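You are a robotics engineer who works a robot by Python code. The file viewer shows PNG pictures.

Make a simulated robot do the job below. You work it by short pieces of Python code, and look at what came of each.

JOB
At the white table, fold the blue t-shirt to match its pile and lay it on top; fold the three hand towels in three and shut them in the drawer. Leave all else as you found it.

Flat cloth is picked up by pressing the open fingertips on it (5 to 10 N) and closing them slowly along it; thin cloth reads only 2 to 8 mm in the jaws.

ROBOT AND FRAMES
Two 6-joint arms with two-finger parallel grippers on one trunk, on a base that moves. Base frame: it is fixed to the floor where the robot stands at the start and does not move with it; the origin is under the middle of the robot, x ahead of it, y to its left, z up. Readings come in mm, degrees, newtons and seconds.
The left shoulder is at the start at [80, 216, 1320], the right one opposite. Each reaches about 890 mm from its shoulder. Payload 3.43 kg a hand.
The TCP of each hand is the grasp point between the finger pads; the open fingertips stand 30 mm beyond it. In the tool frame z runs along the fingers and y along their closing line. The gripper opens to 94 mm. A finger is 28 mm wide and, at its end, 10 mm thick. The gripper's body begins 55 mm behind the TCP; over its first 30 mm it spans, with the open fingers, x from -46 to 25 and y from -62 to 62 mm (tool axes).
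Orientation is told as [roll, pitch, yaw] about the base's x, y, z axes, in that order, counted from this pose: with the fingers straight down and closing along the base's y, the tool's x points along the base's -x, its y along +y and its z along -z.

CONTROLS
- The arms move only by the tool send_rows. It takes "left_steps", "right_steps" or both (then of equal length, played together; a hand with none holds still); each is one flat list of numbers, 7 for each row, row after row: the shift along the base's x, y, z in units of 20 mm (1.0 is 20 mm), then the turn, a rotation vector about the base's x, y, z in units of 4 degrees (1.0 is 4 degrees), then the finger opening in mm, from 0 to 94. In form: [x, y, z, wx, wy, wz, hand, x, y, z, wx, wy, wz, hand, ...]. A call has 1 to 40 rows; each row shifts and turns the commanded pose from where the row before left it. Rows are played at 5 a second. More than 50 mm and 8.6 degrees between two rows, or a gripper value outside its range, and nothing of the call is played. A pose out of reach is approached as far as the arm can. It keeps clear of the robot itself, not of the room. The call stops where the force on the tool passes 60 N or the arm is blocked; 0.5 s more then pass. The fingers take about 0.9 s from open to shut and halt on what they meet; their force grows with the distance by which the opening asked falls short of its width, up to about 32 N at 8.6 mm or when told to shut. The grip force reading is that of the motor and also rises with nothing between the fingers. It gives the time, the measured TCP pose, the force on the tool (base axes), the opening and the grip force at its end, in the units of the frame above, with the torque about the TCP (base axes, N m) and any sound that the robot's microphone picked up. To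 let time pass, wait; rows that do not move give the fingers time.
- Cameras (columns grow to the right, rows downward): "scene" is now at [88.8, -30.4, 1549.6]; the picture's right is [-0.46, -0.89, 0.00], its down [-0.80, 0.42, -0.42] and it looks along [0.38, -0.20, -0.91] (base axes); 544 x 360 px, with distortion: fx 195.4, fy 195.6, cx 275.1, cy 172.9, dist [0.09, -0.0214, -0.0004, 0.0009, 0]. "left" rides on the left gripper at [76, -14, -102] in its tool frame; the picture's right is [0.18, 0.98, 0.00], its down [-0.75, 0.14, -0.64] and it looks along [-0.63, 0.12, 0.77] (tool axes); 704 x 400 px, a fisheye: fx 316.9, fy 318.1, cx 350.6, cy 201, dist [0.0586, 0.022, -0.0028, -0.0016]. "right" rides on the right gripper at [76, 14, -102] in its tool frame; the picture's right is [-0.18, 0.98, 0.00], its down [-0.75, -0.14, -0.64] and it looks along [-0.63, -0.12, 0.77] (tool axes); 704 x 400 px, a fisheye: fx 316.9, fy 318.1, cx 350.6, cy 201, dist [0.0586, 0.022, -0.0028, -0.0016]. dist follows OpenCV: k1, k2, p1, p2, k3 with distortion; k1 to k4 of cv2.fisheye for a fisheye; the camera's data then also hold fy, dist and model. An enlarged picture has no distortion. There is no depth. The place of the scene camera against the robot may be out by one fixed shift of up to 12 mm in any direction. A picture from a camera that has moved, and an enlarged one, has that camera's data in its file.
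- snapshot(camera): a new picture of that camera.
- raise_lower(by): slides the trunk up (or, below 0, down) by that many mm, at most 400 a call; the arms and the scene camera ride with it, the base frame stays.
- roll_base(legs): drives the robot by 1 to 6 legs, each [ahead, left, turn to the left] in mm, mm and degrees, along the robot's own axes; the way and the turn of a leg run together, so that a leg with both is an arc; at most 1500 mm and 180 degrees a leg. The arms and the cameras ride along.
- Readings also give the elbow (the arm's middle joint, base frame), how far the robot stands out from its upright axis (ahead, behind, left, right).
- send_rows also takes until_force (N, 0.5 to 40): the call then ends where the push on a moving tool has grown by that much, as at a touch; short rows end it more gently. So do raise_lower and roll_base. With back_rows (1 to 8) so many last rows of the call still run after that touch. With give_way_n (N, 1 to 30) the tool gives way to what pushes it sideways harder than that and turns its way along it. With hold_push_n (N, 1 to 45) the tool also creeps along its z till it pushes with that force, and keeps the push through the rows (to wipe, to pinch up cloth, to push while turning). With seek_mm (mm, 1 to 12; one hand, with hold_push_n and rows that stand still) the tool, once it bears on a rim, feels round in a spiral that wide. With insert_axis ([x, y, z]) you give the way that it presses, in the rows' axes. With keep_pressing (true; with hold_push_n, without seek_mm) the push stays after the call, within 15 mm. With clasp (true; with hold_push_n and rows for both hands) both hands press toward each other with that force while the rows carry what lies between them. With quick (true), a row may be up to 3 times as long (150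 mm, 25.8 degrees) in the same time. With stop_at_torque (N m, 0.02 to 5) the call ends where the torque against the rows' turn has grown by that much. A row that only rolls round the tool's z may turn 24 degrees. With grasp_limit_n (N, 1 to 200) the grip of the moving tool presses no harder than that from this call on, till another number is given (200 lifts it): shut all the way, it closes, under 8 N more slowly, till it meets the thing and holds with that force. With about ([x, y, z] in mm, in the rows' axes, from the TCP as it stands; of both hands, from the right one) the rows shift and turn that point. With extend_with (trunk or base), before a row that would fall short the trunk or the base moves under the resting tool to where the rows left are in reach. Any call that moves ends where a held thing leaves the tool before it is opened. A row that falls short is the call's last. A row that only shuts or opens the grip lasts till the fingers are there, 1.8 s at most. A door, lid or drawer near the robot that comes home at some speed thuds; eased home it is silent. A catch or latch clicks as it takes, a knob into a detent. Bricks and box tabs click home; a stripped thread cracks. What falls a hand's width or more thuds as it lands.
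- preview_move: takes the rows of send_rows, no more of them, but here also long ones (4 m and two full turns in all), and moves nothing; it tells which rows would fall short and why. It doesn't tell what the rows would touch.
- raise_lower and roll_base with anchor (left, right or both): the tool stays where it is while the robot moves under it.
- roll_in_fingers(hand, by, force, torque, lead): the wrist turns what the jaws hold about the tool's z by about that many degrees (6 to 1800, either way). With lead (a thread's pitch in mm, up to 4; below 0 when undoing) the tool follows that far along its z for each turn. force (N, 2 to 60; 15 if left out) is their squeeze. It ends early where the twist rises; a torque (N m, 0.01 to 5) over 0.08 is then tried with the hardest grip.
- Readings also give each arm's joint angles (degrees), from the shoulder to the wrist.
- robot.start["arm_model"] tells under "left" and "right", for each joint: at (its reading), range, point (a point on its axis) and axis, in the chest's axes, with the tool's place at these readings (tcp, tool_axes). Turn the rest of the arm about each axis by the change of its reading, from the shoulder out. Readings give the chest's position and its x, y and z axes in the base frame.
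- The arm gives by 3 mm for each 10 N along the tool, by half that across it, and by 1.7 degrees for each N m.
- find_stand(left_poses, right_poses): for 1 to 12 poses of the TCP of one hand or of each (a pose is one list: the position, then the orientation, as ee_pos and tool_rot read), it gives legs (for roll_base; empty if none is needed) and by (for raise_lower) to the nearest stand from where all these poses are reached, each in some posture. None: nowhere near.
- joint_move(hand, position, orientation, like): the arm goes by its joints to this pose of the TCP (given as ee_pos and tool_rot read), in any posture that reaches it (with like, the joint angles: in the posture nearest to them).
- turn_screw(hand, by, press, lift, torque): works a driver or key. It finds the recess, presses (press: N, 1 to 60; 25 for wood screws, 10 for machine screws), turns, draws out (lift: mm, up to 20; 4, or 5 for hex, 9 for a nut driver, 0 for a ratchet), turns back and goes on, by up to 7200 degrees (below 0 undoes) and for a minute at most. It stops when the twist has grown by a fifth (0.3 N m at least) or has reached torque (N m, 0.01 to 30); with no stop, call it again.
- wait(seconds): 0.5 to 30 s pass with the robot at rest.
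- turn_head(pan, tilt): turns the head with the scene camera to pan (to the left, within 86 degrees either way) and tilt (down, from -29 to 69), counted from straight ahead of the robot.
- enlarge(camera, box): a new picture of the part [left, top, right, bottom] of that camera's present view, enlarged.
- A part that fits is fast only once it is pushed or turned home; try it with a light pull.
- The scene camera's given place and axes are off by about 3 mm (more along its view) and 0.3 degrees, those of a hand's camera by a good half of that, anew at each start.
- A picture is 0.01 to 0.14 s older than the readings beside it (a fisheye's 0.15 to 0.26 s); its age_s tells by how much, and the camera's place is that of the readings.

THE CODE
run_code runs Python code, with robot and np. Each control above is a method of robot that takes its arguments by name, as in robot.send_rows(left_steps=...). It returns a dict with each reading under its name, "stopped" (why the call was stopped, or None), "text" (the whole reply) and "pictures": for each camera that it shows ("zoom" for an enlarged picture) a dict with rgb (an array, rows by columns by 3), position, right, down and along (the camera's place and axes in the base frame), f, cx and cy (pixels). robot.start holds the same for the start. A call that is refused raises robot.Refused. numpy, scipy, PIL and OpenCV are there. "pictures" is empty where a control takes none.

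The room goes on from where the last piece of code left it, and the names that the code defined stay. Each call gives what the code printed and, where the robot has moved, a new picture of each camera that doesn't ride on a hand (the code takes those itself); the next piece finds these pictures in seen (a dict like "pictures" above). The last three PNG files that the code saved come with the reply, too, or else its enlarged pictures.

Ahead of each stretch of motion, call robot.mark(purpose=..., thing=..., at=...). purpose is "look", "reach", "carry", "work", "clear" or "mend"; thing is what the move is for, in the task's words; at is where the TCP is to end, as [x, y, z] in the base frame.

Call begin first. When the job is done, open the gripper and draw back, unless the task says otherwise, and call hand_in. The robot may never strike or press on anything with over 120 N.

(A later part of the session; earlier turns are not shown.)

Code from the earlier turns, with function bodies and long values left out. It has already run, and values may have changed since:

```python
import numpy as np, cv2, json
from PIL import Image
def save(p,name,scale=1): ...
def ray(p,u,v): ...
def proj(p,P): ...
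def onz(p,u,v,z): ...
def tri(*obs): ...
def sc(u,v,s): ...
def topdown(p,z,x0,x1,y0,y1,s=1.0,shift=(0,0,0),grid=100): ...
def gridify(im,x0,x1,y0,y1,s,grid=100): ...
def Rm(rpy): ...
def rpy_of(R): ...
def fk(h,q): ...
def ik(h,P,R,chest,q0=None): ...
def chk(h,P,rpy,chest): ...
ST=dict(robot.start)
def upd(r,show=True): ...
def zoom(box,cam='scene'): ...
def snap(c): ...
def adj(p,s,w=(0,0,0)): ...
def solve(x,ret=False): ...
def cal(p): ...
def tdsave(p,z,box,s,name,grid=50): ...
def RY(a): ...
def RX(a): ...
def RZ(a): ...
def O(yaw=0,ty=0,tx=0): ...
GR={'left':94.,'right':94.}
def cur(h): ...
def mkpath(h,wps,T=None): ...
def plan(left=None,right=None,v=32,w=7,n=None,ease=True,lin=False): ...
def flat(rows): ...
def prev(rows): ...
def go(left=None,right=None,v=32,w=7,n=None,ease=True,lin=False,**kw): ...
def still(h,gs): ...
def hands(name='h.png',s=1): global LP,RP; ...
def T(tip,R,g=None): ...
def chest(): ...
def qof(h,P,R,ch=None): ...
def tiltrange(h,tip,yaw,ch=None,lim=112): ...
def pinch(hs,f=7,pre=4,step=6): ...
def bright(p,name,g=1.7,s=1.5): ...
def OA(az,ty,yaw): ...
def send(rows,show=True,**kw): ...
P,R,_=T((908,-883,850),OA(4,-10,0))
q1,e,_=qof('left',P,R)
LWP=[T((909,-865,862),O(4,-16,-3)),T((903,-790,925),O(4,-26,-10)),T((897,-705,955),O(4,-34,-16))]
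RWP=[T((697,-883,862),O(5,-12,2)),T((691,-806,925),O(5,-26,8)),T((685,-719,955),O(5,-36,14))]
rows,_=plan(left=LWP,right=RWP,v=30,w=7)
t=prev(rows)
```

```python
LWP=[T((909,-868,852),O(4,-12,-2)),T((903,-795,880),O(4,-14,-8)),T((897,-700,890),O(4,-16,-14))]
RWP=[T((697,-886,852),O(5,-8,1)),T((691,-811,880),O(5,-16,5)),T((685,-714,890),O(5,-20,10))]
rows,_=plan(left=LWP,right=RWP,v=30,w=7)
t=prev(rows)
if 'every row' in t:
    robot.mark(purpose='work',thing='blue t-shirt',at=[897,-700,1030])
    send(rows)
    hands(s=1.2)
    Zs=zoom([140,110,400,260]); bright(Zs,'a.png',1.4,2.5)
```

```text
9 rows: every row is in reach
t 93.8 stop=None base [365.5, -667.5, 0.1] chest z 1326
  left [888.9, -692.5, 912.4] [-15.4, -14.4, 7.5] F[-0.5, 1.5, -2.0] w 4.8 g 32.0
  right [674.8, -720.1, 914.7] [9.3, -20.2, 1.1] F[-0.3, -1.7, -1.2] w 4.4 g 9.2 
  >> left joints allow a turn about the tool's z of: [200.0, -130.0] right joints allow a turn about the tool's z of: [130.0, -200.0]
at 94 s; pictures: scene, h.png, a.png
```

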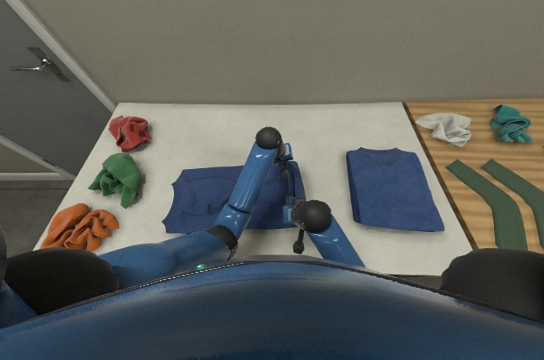

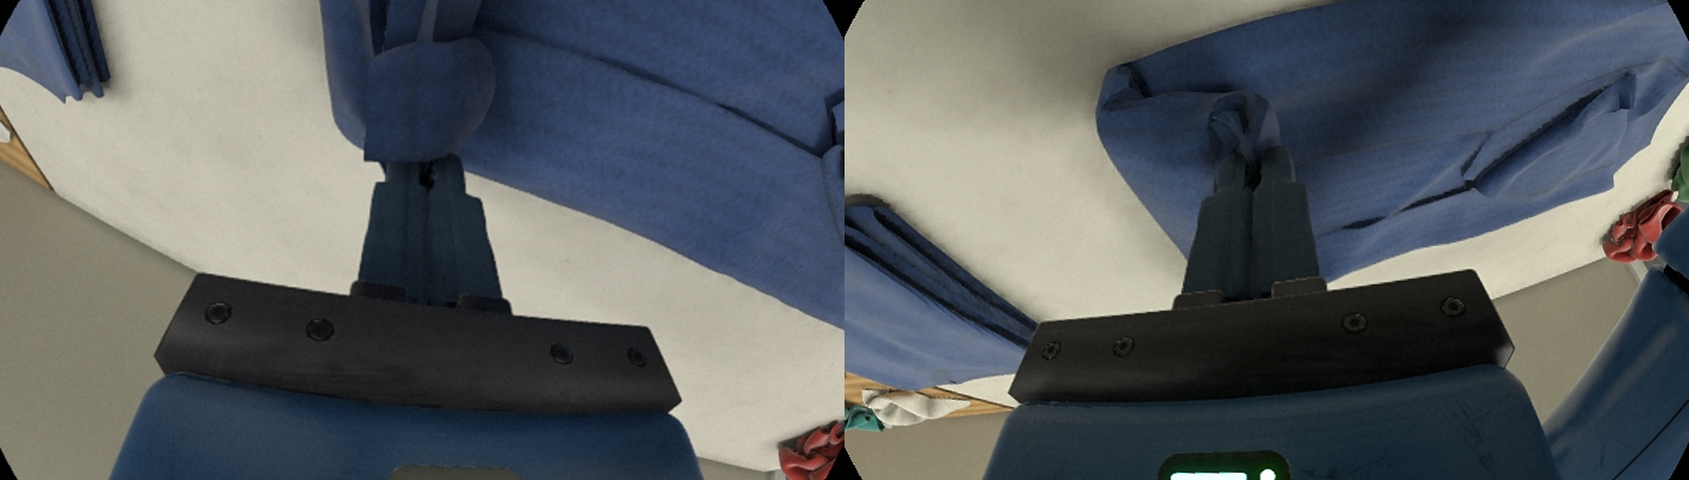

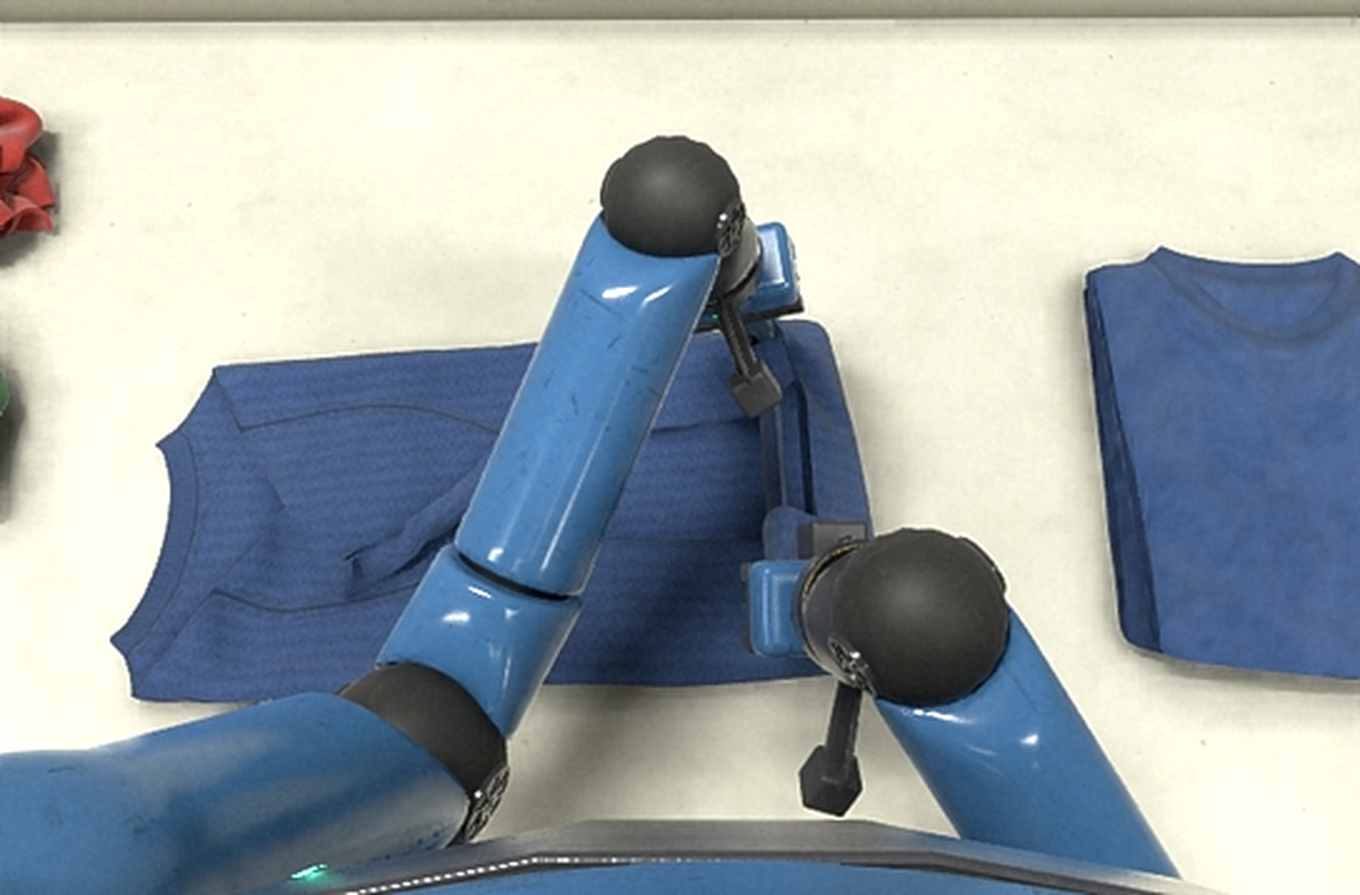

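```python
upd(robot.raise_lower(by=120),False)
upd(robot.roll_base(legs=[[-22,210,0]]))
hands(s=1.2)
Zs=zoom([140,100,420,250]); tdsave(cal(Zs),826,(550,1050,-900,-150),1.6,'a.png')
```

```text
t 98.7 stop=None base [344.4, -458.6, 0.1] chest z 1446
  left [866.2, -482.6, 1032.0] [-15.4, -14.4, 7.5] F[-1.6, 0.7, -3.2] w 4.8 g 31.8
  right [652.9, -509.8, 1034.6] [9.3, -20.2, 1.2] F[-0.2, -0.9, -1.9] w 4.4 g 9.5
at 99 s; pictures: scene, h.png, a.png
```

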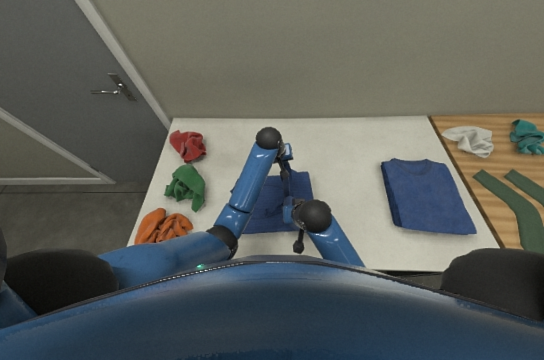

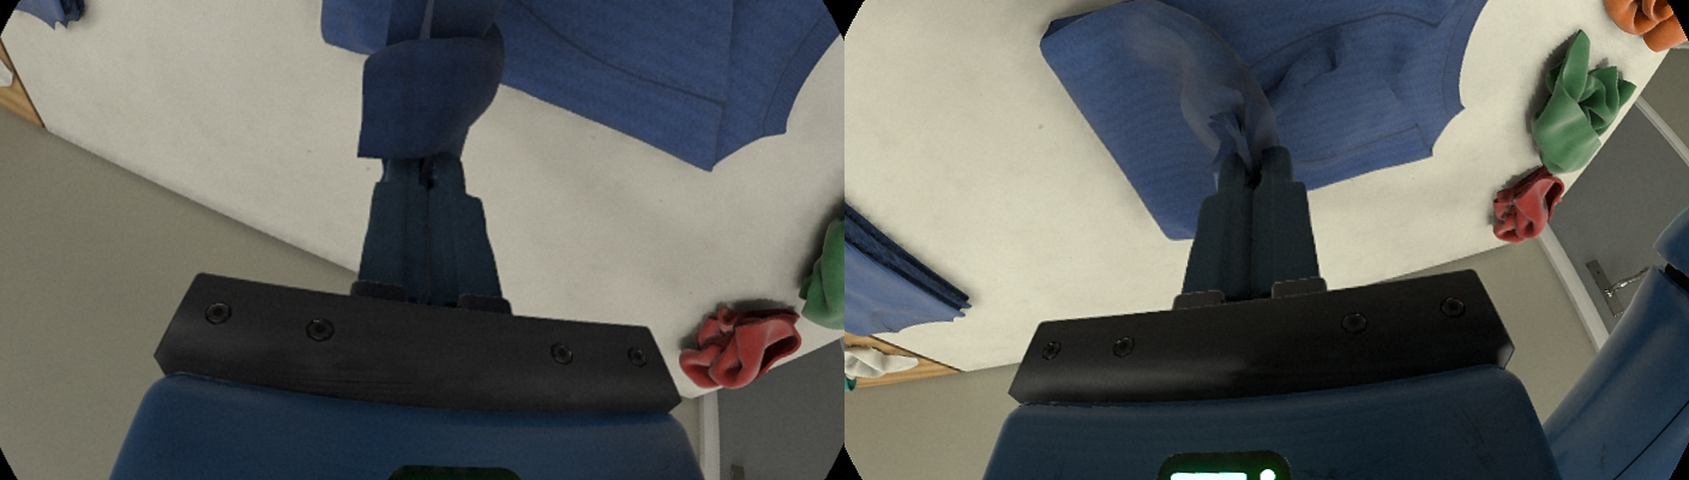

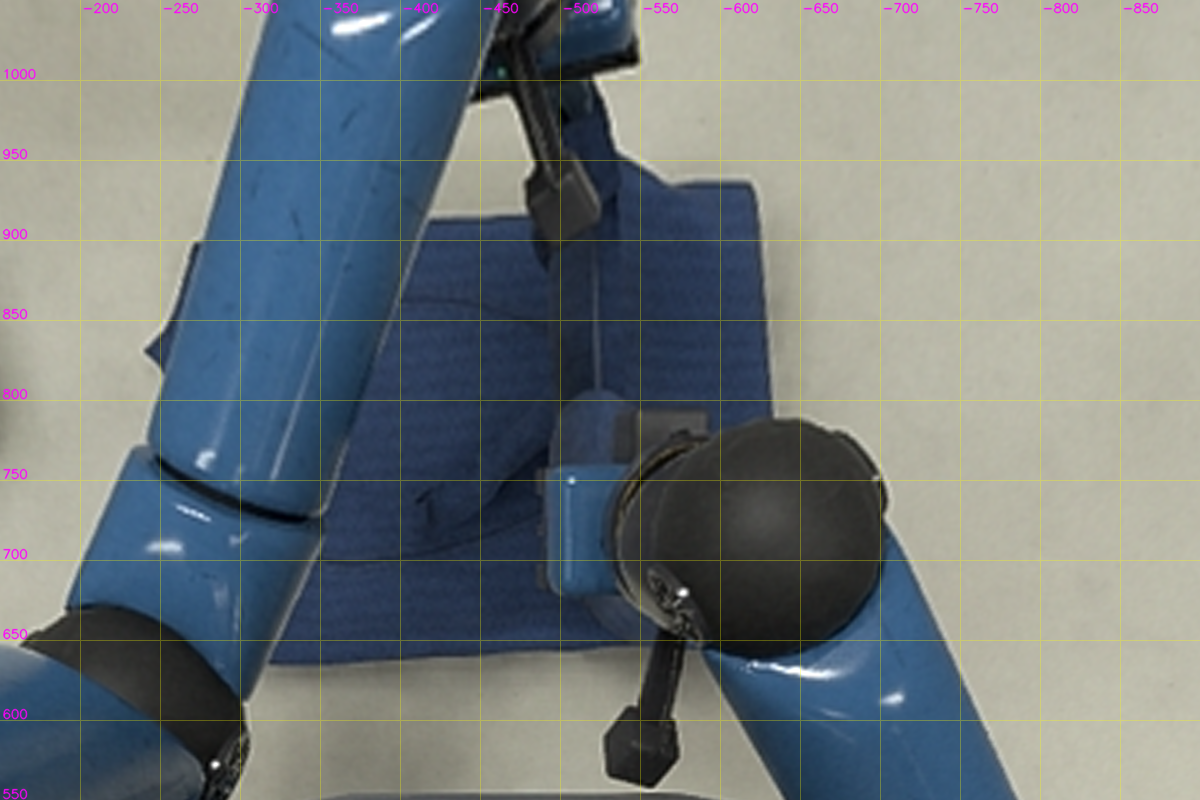

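```python
LWP=[T((875,-420,975),O(4,-10,-14)),T((874,-355,915),O(4,-6,-14)),T((873,-320,850),O(4,-2,-14))]
RWP=[T((663,-435,975),O(4,-16,15)),T((662,-370,915),O(4,-10,18)),T((661,-335,850),O(4,-4,20))]
rows,_=plan(left=LWP,right=RWP,v=30,w=7)
t=prev(rows)
for h,w in(('left',LWP),('right',RWP)):
    for x in w: chk(h,x[0],x[1],chest())
```

```text
10 rows: every row is in reach
left [ 870. -413. 1004.] [-15.  -9.   6.] err 0.0 q [ -17.   14.  100.   10. -100.   25.] elbow [ 542. -276. 1104.]
left [ 871. -348.  944.] [-14.  -5.   5.] err 0.0 q [ -8.  12.  92.  13. -96.  15.] elbow [ 535. -256. 1100.]
left [ 872. -313.  879.] [-14.  -1.   4.] err 0.0 q [ -3.  14.  78.  14. -89.   7.] elbow [ 547. -247. 1103.]
right [ 655. -442. 1003.] [ 14. -16.  -0.] err 0.0 q [-46. -14. 130.  -1. -95.  43.] elbow [ 388. -709. 1086.]
right [ 657. -379.  943.] [ 18. -11.   1.] err 0.0 q [-49.  -8. 114.   4. -86.  47.] elbow [ 416. -681. 1082.]
right [ 659. -345.  878.] [20. -5.  2.] err 0.0 q [-49.  -3.  97.  10. -77.  45.] elbow [ 436. -657. 1082.]
at 99 s; pictures: scene
```

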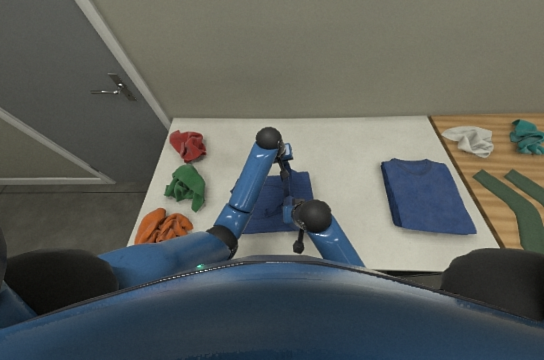

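```python
robot.mark(purpose='work',thing='blue t-shirt',at=list(LWP[-1][0]))
send(rows)
hands(s=1.2)
Zs=zoom([190,140,350,250]); tdsave(cal(Zs),832,(550,1000,-700,-180),1.8,'a.png')
Image.fromarray(np.concatenate([gridify(topdown(p,830,590,960,-660,-200,1.7),590,960,-660,-200,1.7,50) for p in (LP,RP)],1)).save('b.png')
```

```text
t 101.3 stop=None base [344.4, -458.9, 0.1] chest z 1446
  left [872.0, -313.9, 879.8] [-14.1, -1.0, 4.6] F[-1.4, -0.9, -0.7] w 4.8 g 32.0
  right [659.1, -346.6, 878.6] [19.6, -5.1, 2.4] F[-0.3, 0.7, 0.5] w 4.4 g 9.0 
  >> left joints allow a turn about the tool's z of: [180.0, -160.0] right joints allow a turn about the tool's z of: [120.0, -210.0]
at 101 s; pictures: scene, h.png, a.png, b.png
```

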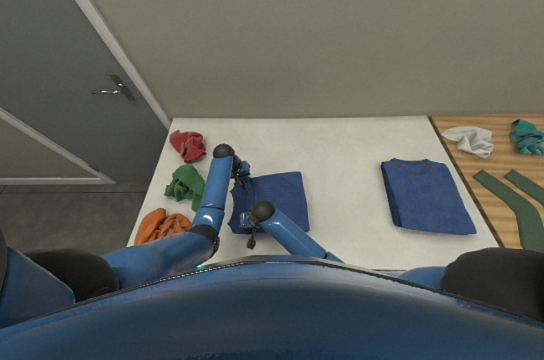

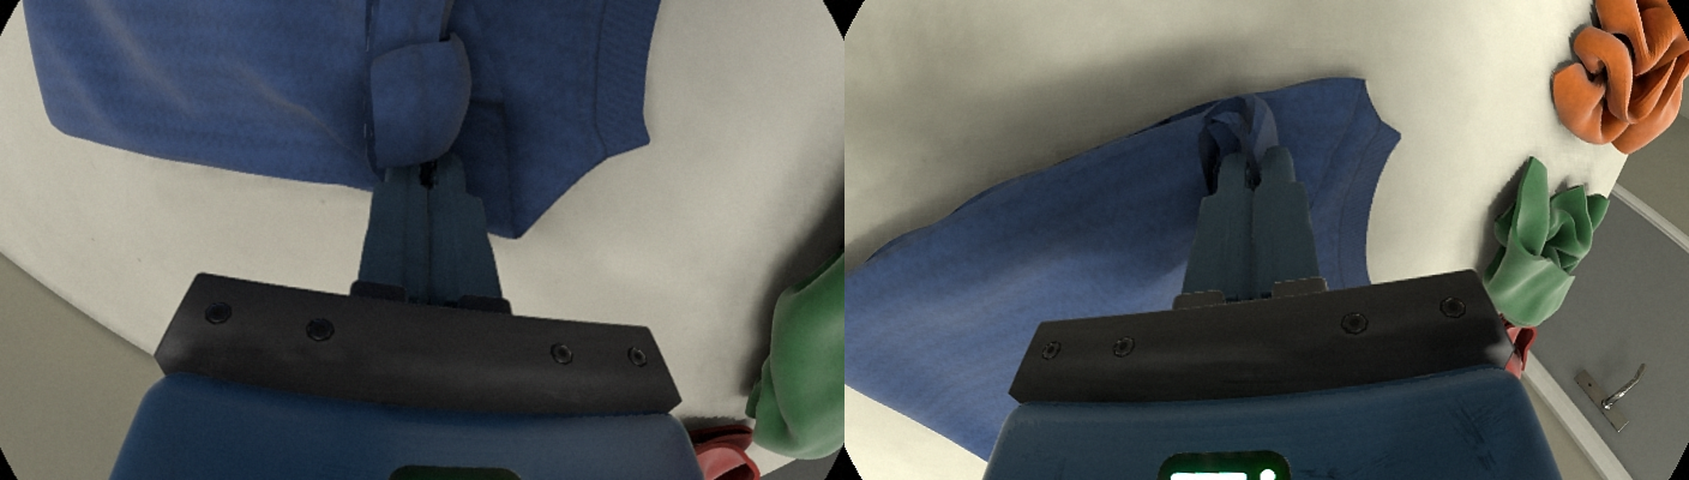

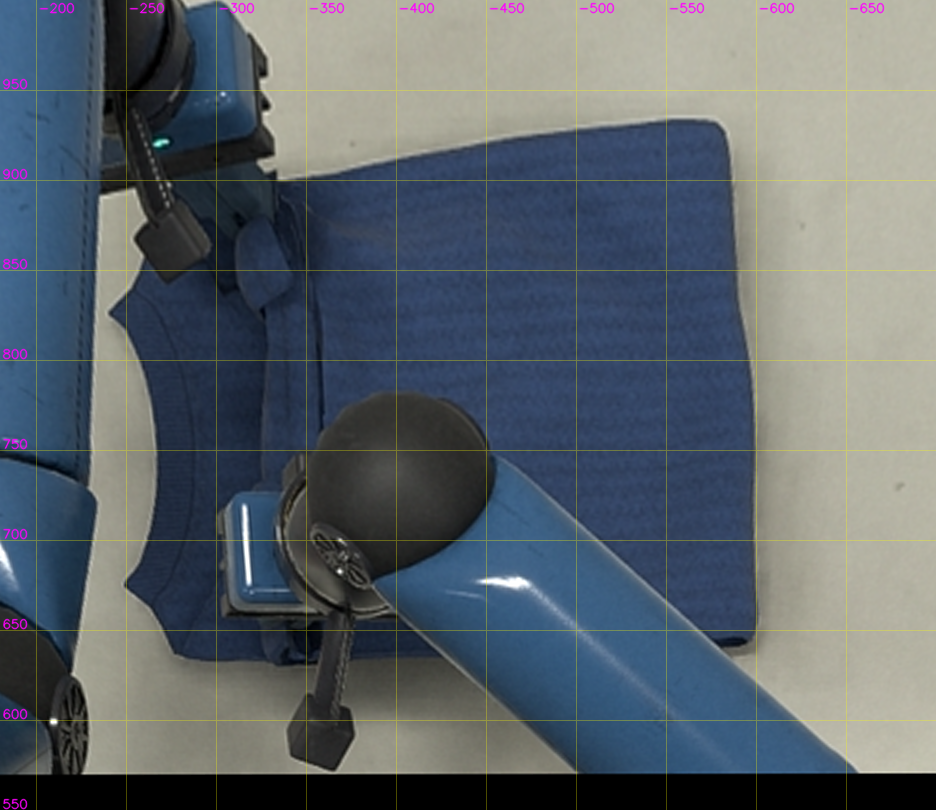

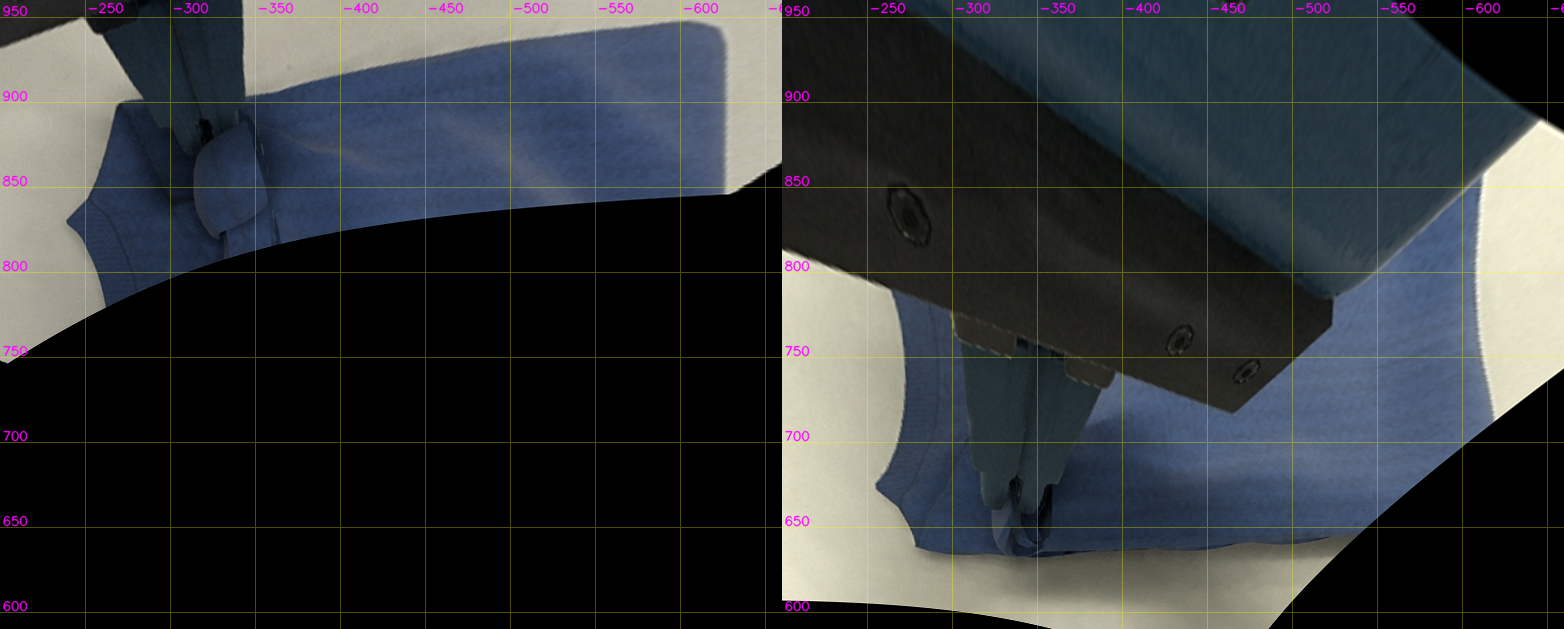

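```python
pl,Rl=cur('left'); pr,Rr=cur('right')
robot.mark(purpose='work',thing='blue t-shirt',at=list(pl+[-3,40,-4]))
go(left=[(pl+[-3,40,-4],)],right=[(pr+[-3,43,-4],)],n=3,show=False)
robot.mark(purpose='clear',thing='blue t-shirt',at=list(pl+[0,0,50]))
send({'left':still('left',[36]),'right':still('right',[36])})
hands(s=1.2)
for by in(-560,-620):
    ch=(344,by,1446)
    chk('left',*T((903,-550,832),O(4,-10))[:2],ch); chk('right',*T((668,-565,832),O(4,-14))[:2],ch)
```

```text
t 103.4 stop=None base [344.4, -458.9, 0.1] chest z 1446
  left [868.4, -273.9, 875.6] [-14.1, -1.0, 4.3] F[-1.1, 1.1, -0.4] w 35.6 g 0.1
  right [655.6, -303.1, 874.6] [19.6, -5.2, 2.4] F[-0.6, 1.1, -2.0] w 36.4 g 0.0 
  >> left joints allow a turn about the tool's z of: [170.0, -170.0] right joints allow a turn about the tool's z of: [120.0, -220.0]
left [ 898. -550.  862.] [ -1. -10.   4.] err 0.0 q [-25.  22.  64.  -4. -77.  30.] elbow [ 578. -417. 1124.]
right [ 661. -565.  861.] [ -1. -14.   4.] err 0.0 q [-48. -12. 104. -10. -83.  45.] elbow [ 399. -803. 1084.]
left [ 898. -550.  862.] [ -1. -10.   4.] err 0.0 q [-18.  18.  70.  -3. -78.  23.] elbow [ 562. -450. 1113.]
right [ 661. -565.  861.] [ -1. -14.   4.] err 0.0 q [-55.  -4.  97. -12. -85.  52.] elbow [ 430. -827. 1082.]
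at 104 s; pictures: scene, h.png
```

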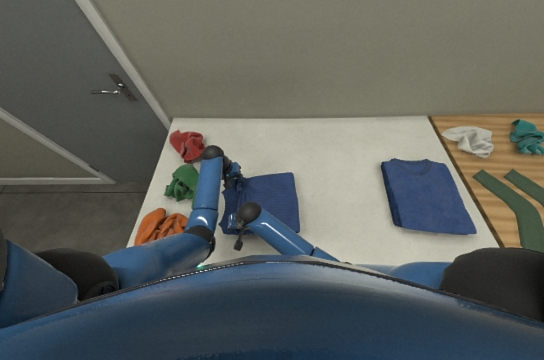

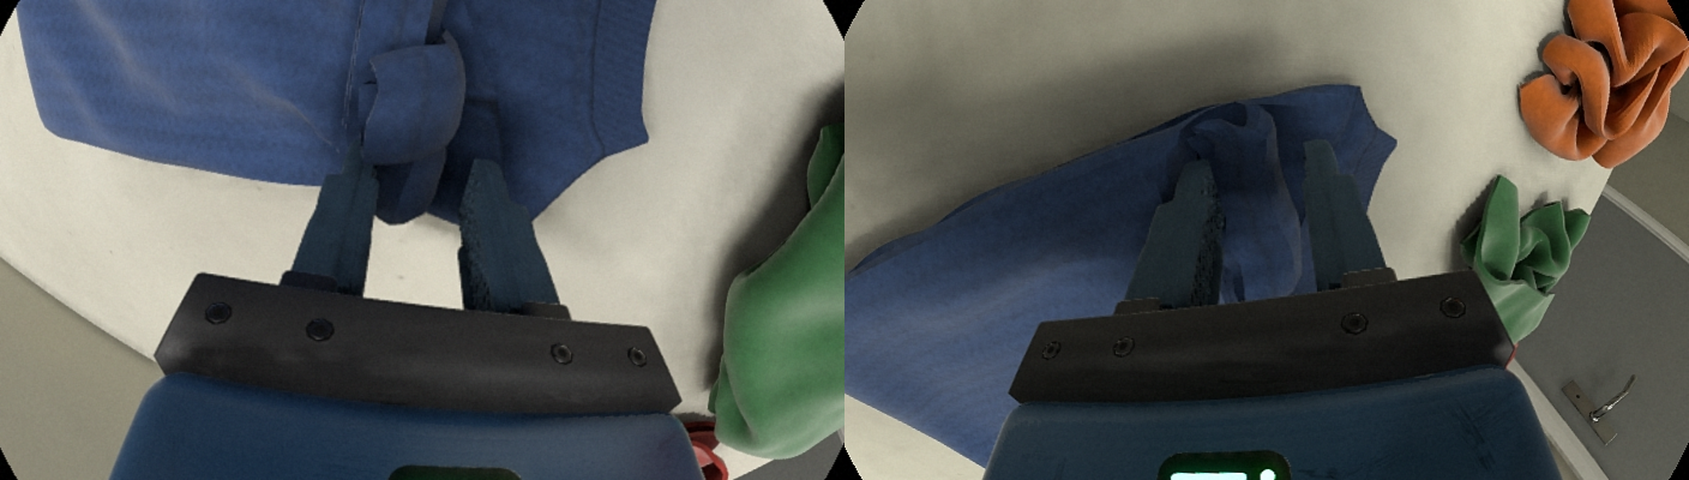

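```python
pl,Rl=cur('left'); pr,Rr=cur('right')
robot.mark(purpose='reach',thing='blue t-shirt',at=[895,-525,915])
LWP=[(pl+[0,6,36],),T((897,-415,885),O(4,-10),40)]
RWP=[(pr+[0,-2,36],),T((668,-430,885),O(4,-12,10),40)]
rows,_=plan(left=LWP,right=RWP,v=30,w=7)
t=prev(rows)
if 'every row' in t:
    send(rows,show=False)
    upd(robot.roll_base(legs=[[0,-110,0]]))
    hands(s=1.2)
    Zs=zoom([150,140,320,250]); tdsave(cal(Zs),832,(550,1000,-650,-150),1.8,'a.png')
    Image.fromarray(np.concatenate([gridify(topdown(p,832,590,960,-660,-200,1.7),590,960,-660,-200,1.7,50) for p in (LP,RP)],1)).save('b.png')
```

```text
8 rows: every row is in reach
t 107.1 stop=None base [343.7, -566.6, -0.1] chest z 1446
  left [892.9, -520.5, 914.2] [-0.9, -9.7, 4.1] F[0.4, 0.6, -1.0] w 38.8 g 0.1
  right [662.5, -541.4, 913.4] [9.4, -12.4, 2.0] F[-0.5, -0.6, -1.2] w 39.2 g 0.0
at 107 s; pictures: scene, h.png, a.png, b.png
```

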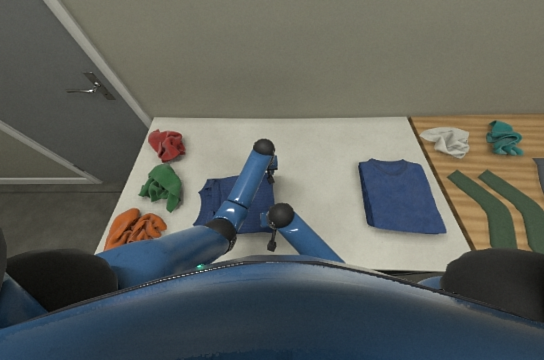

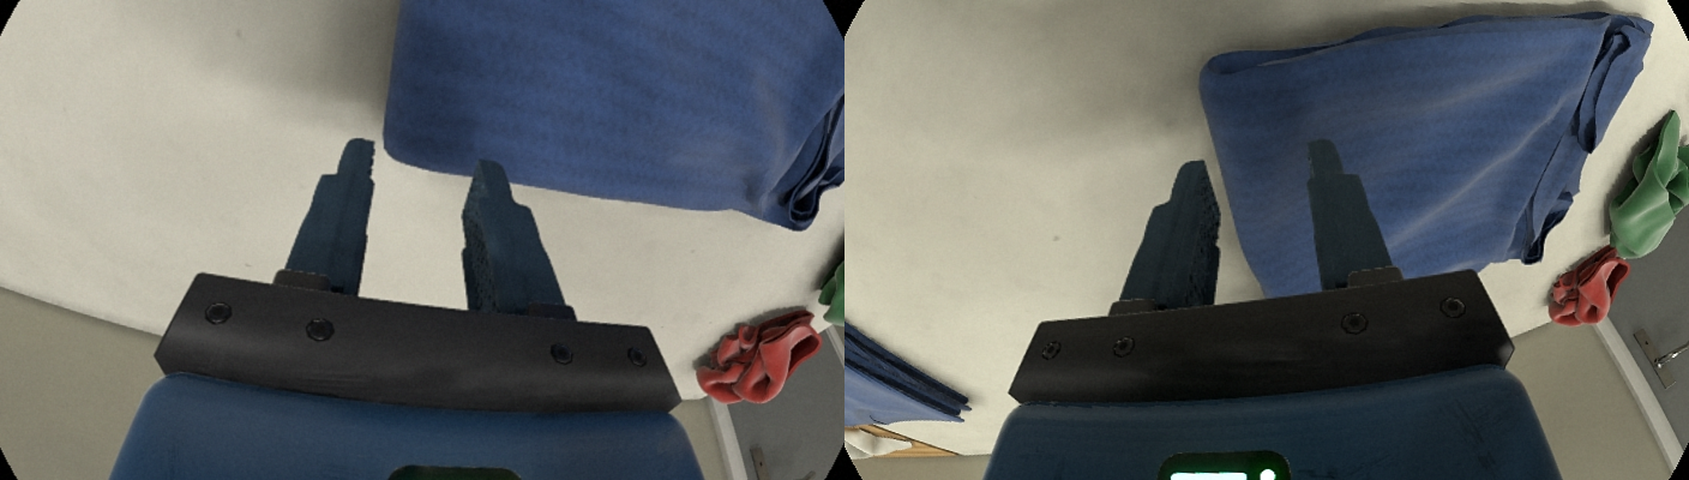

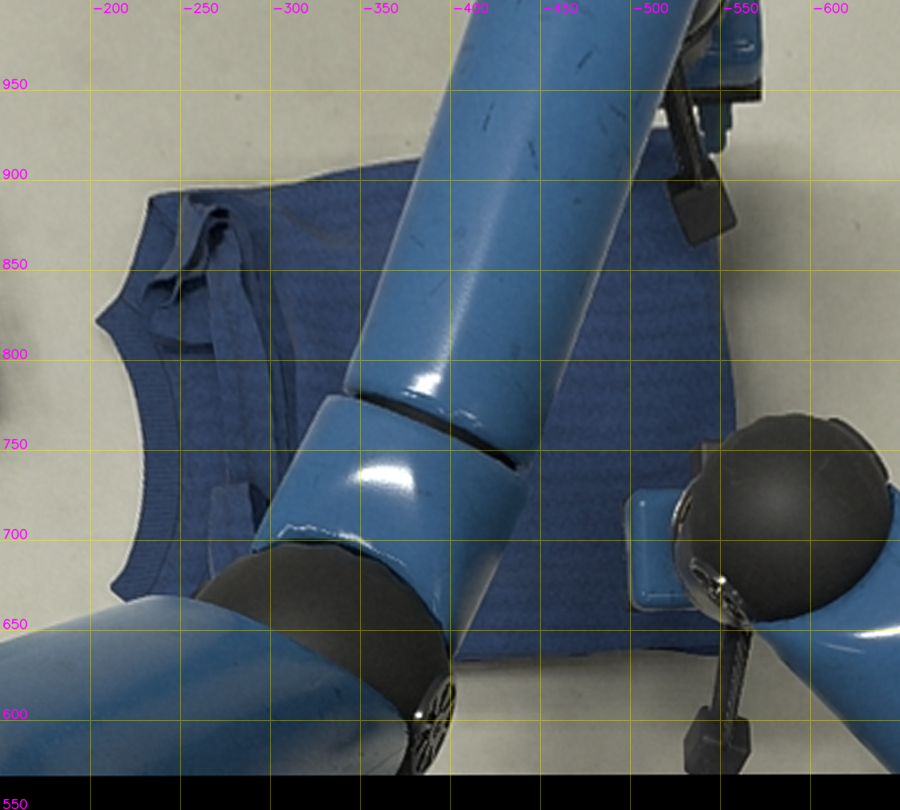

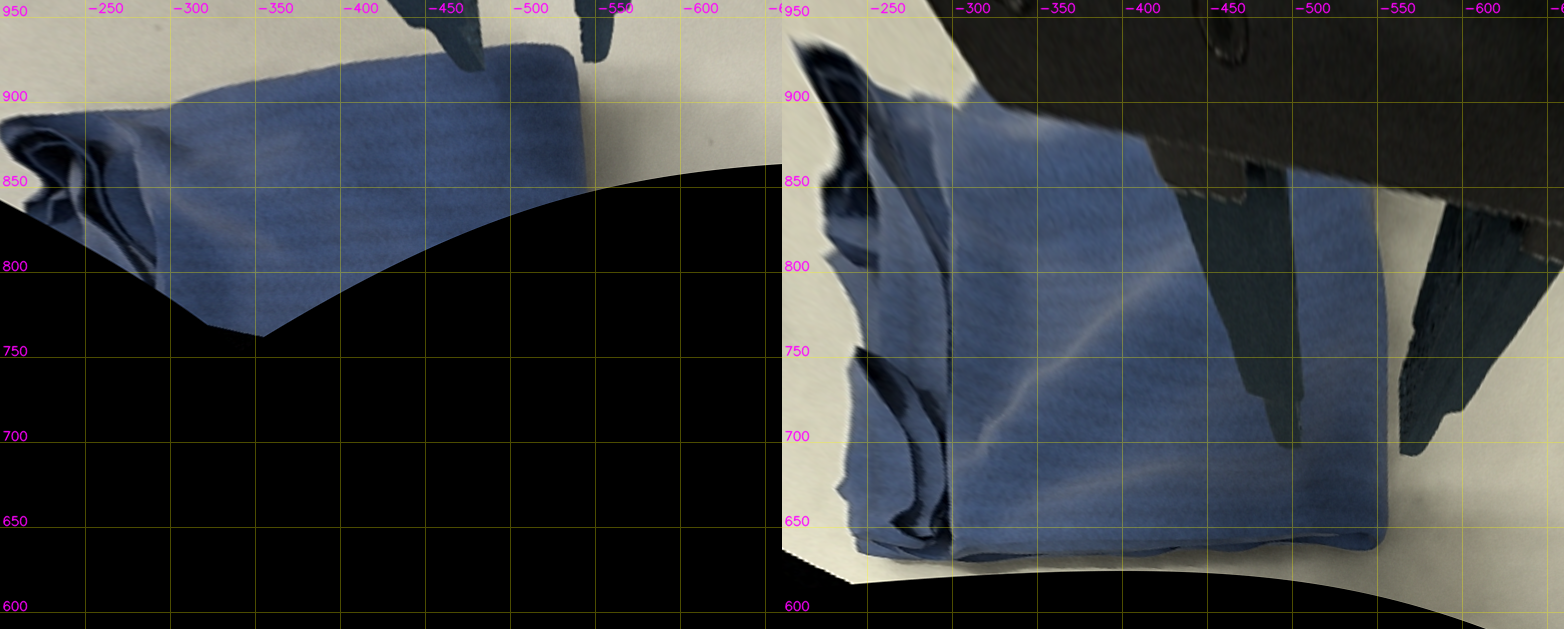

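```python
LWP=[T((893,-527,850),O(4,-8,6),42),T((893,-527,834),O(4,-7,7),42)]
RWP=[T((668,-542,850),O(2,-12,9),42),T((668,-542,834),O(2,-10,8),42)]
rows,_=plan(left=LWP,right=RWP,v=18)
t=prev(rows)
if 'every row' in t:
    robot.mark(purpose='reach',thing='blue t-shirt',at=list(LWP[-1][0]))
    send(rows)
    hands(s=1.2)
```

```text
5 rows: every row is in reach
t 108.6 stop=None base [343.7, -566.6, -0.1] chest z 1446
  left [889.1, -533.3, 863.7] [6.6, -7.7, 2.9] F[-1.9, 1.1, -1.7] w 41.6 g 0.1
  right [662.6, -548.8, 863.9] [8.1, -10.3, 0.4] F[-0.5, 0.2, -0.1] w 42.4 g 0.0 
  >> left joints allow a turn about the tool's z of: [200.0, -140.0] right joints allow a turn about the tool's z of: [120.0, -210.0]
at 109 s; pictures: scene, h.png
```

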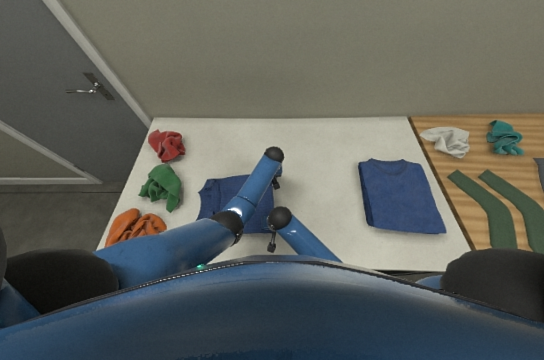

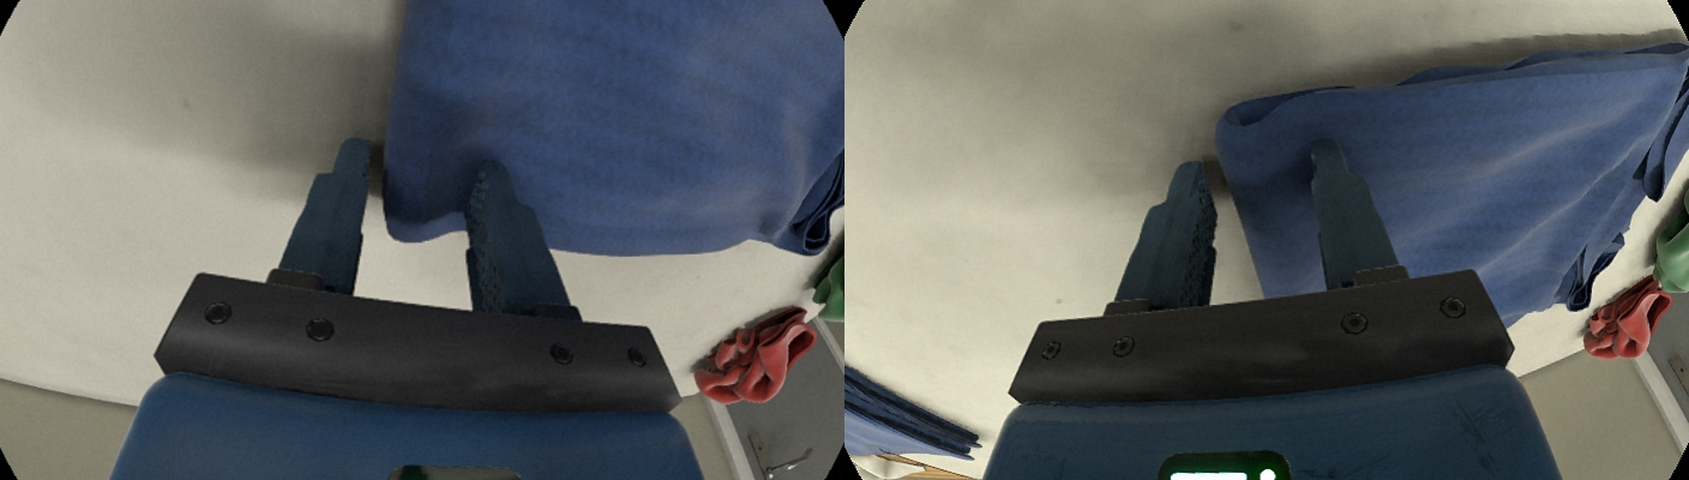

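```python
robot.mark(purpose='work',thing='blue t-shirt',at=[889,-533,857])
rows={h:still(h,[42]*6+[35,28,21,0]) for h in('left','right')}
for h in rows: rows[h][0,2]=-.2
send(rows,hold_push_n=7)
hands(s=1.2)
```

```text
t 112.4 stop=None base [343.7, -566.6, -0.1] chest z 1446
  left [890.2, -532.8, 859.5] [6.9, -7.7, 2.9] F[-0.9, 1.5, 10.4] w 7.2 g 24.5
  right [664.0, -547.3, 858.4] [8.5, -10.4, 0.7] F[-0.3, 1.6, 7.1] w 8.0 g 32.1 
  >> left joints allow a turn about the tool's z of: [200.0, -140.0] right joints allow a turn about the tool's z of: [120.0, -210.0]
at 112 s; pictures: scene, h.png
```

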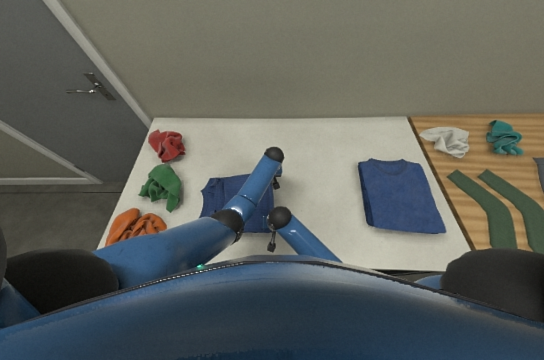

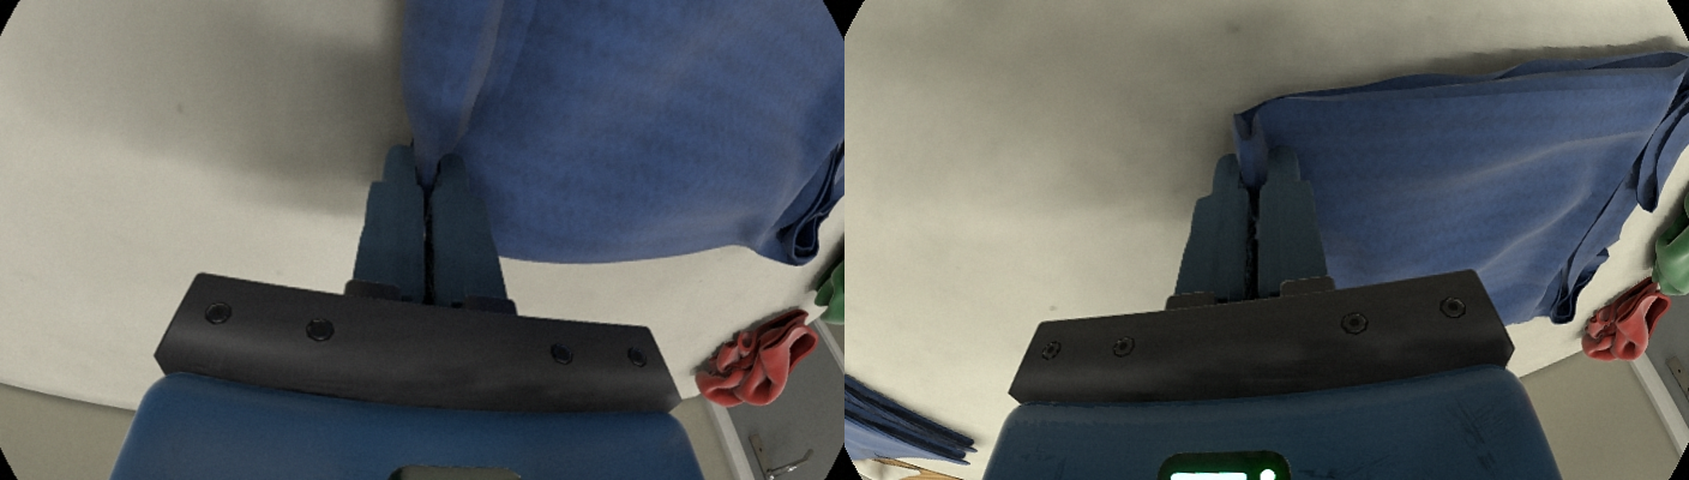

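```python
def pair(c,psi,half,Rl,Rr=None,g=None):
    d=np.array([np.cos(np.radians(psi)),np.sin(np.radians(psi)),0])*half
    return T(np.array(c)+d,Rl,g),T(np.array(c)-d,Rl if Rr is None else Rr,g)
K=[((786,-530,870),7,-14,3),((805,-522,950),22,-26,0),((860,-528,1050),46,-42,0),((950,-548,1150),70,-55,0),((1070,-567,1220),87,-62,0)]
W=[pair(c,psi,112,O(psi,ty,tx)) for c,psi,ty,tx in K]
rows,_=plan(left=[w[0] for w in W],right=[w[1] for w in W],v=32,w=6)
t=prev(rows)
for w in W: chk('left',*w[0][:2],chest()); chk('right',*w[1][:2],chest())
```

```text
22 rows: every row is in reach
left [ 890. -518.  899.] [  1. -14.   6.] err 0.0 q [-23.  16.  79.  -8. -83.  30.] elbow [ 546. -404. 1108.]
right [ 668. -545.  899.] [  1. -14.   6.] err 0.0 q [-49.  -9. 108.  -9. -88.  42.] elbow [ 409. -797. 1083.]
left [ 896. -480.  977.] [-10. -24.  24.] err 0.0 q [-19.   9. 100.  -8. -84.  40.] elbow [ 510. -380. 1094.]
right [ 688. -564.  977.] [-10. -24.  24.] err 0.0 q [-51. -10. 121. -20. -93.  25.] elbow [ 403. -805. 1083.]
left [ 918. -447. 1072.] [-33. -28.  54.] err 0.0 q [-15.   7. 114. -10. -80.  59.] elbow [ 500. -372. 1091.]
right [ 762. -609. 1072.] [-33. -28.  54.] err 0.0 q [-40.  -9. 132. -26. -89. -13.] elbow [ 407. -795. 1083.]
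left [ 964. -443. 1167.] [-53. -16.  78.] err 0.0 q [-14.  14. 118. -12. -77.  81.] elbow [ 540. -380. 1103.]
right [ 887. -653. 1167.] [-53. -16.  78.] err 0.0 q [-23.   5. 129. -19. -82. -53.] elbow [ 487. -754. 1089.]
left [1049. -455. 1234.] [-62.  -3.  89.] err 0.0 q [-13.  28. 105. -12. -72.  97.] elbow [ 617. -396. 1142.]
right [1038. -679. 1234.] [-62.  -3.  89.] err 0.0 q [-13.  26. 108. -12. -73. -77.] elbow [ 609. -738. 1137.]
at 112 s; pictures: scene
```

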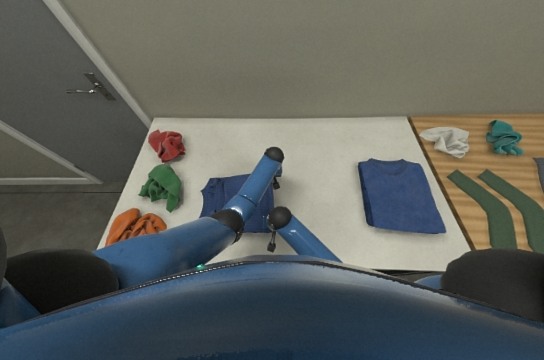

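```python
robot.mark(purpose='carry',thing='blue t-shirt',at=list(W[-1][0][0]))
send(rows)
hands(s=1.2)
Zs=zoom([205,80,345,220]); bright(Zs,'a.png',1.5,2.4)
```

```text
t 117.3 stop=None base [343.7, -566.6, -0.1] chest z 1446
  left [1049.4, -455.8, 1229.5] [-62.1, -2.3, 88.4] F[0.2, 1.9, -1.7] w 6.4 g 22.0
  right [1037.6, -680.5, 1230.0] [-62.3, -2.9, 88.4] F[-2.4, 2.7, 0.6] w 7.2 g 28.6 
  >> left joints allow a turn about the tool's z of: [270.0, -70.0] right joints allow a turn about the tool's z of: [240.0, -90.0]
at 119 s; pictures: scene, h.png, a.png
```

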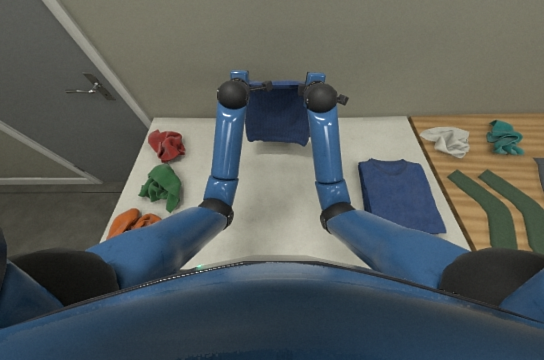

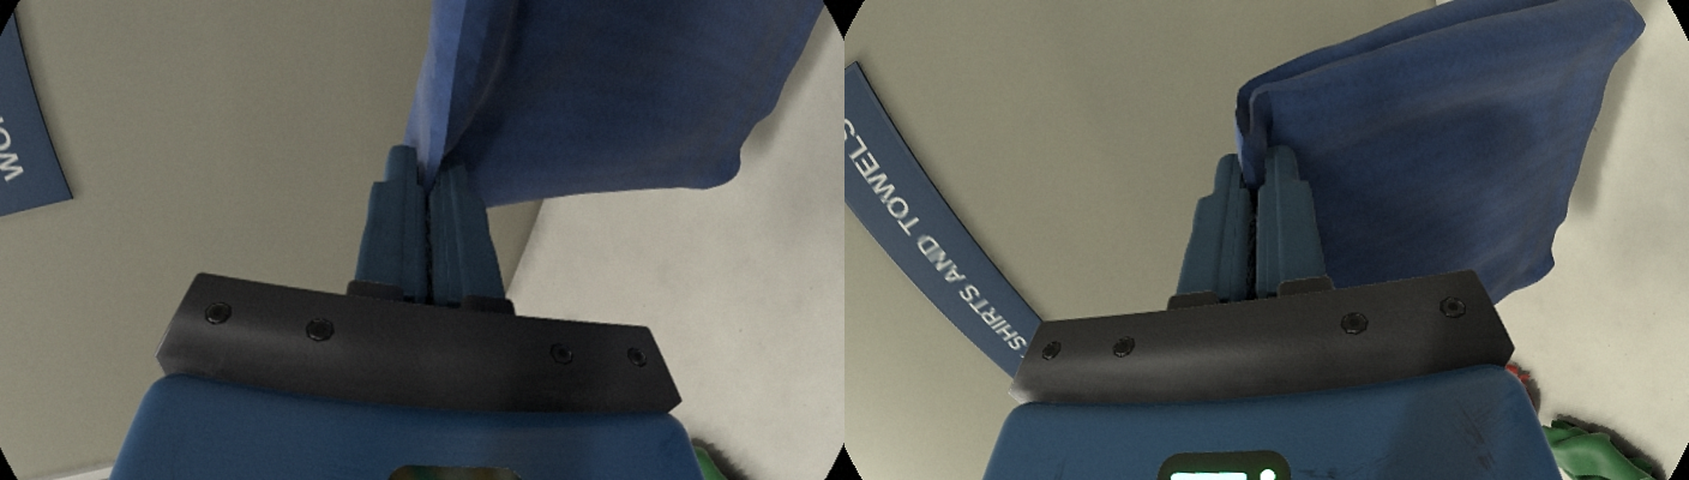

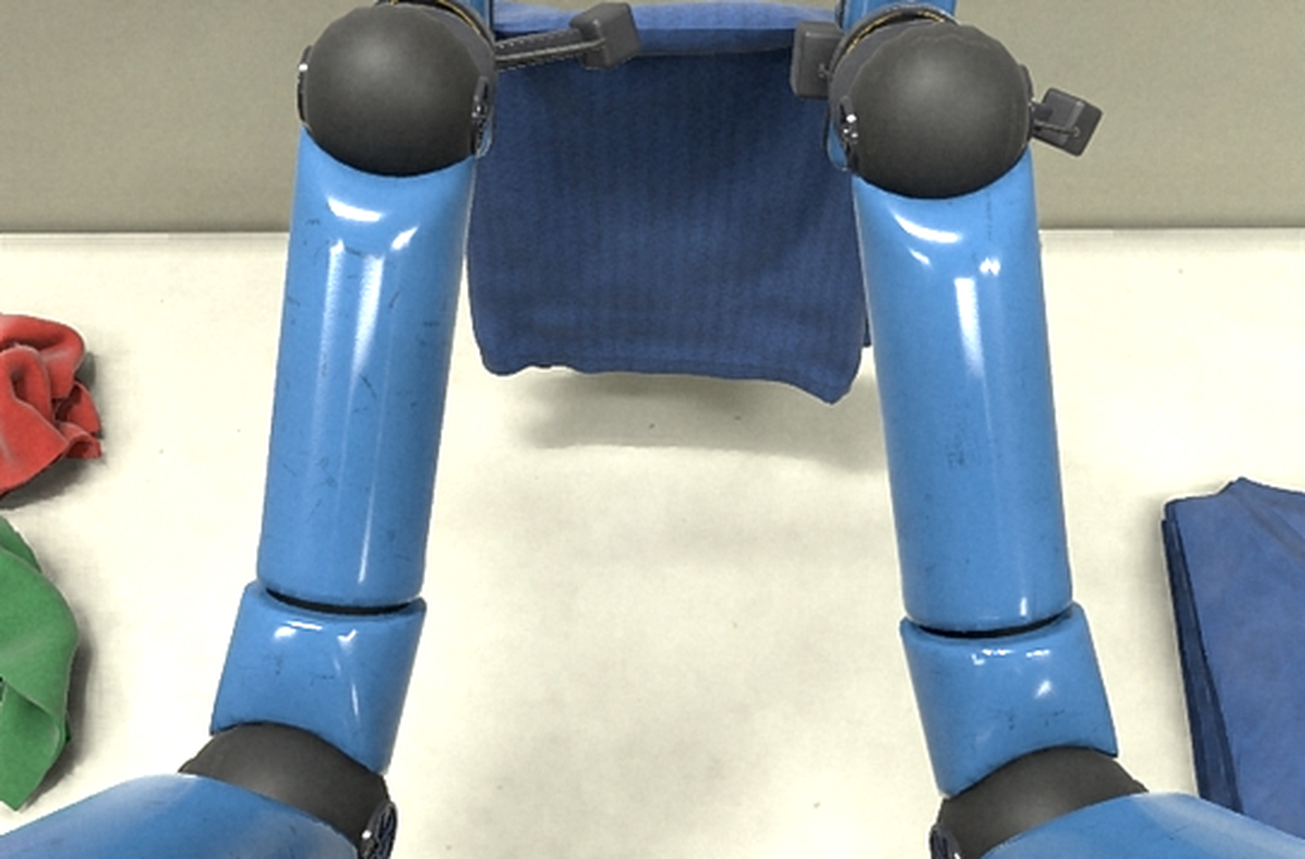

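```python
Zc=cal(Zs)
print('hem left',tri((Zc,*sc(492,372,2.4)),(LP,*sc(735,180,1.2)),(RP,*sc(1553-844.8,268,1.2))))
print('hem right',tri((Zc,*sc(833,402,2.4)),(RP,*sc(1643-844.8,25,1.2))))
Zp=zoom([345,145,455,245]); tdsave(cal(Zp),847,(600,1060,-1320,-900),2,'b.png')
bright(zoom([480,0,704,260],'right'),'r.png',1.5,1.3)
```

```text
hem left (array([1043. , -441.6,  929.7]), [3.3, 4.5, 3.1])
hem right (array([1020.2, -699.2,  926.6]), [2.9, 2.9])
at 119 s; pictures: b.png, r.png
```

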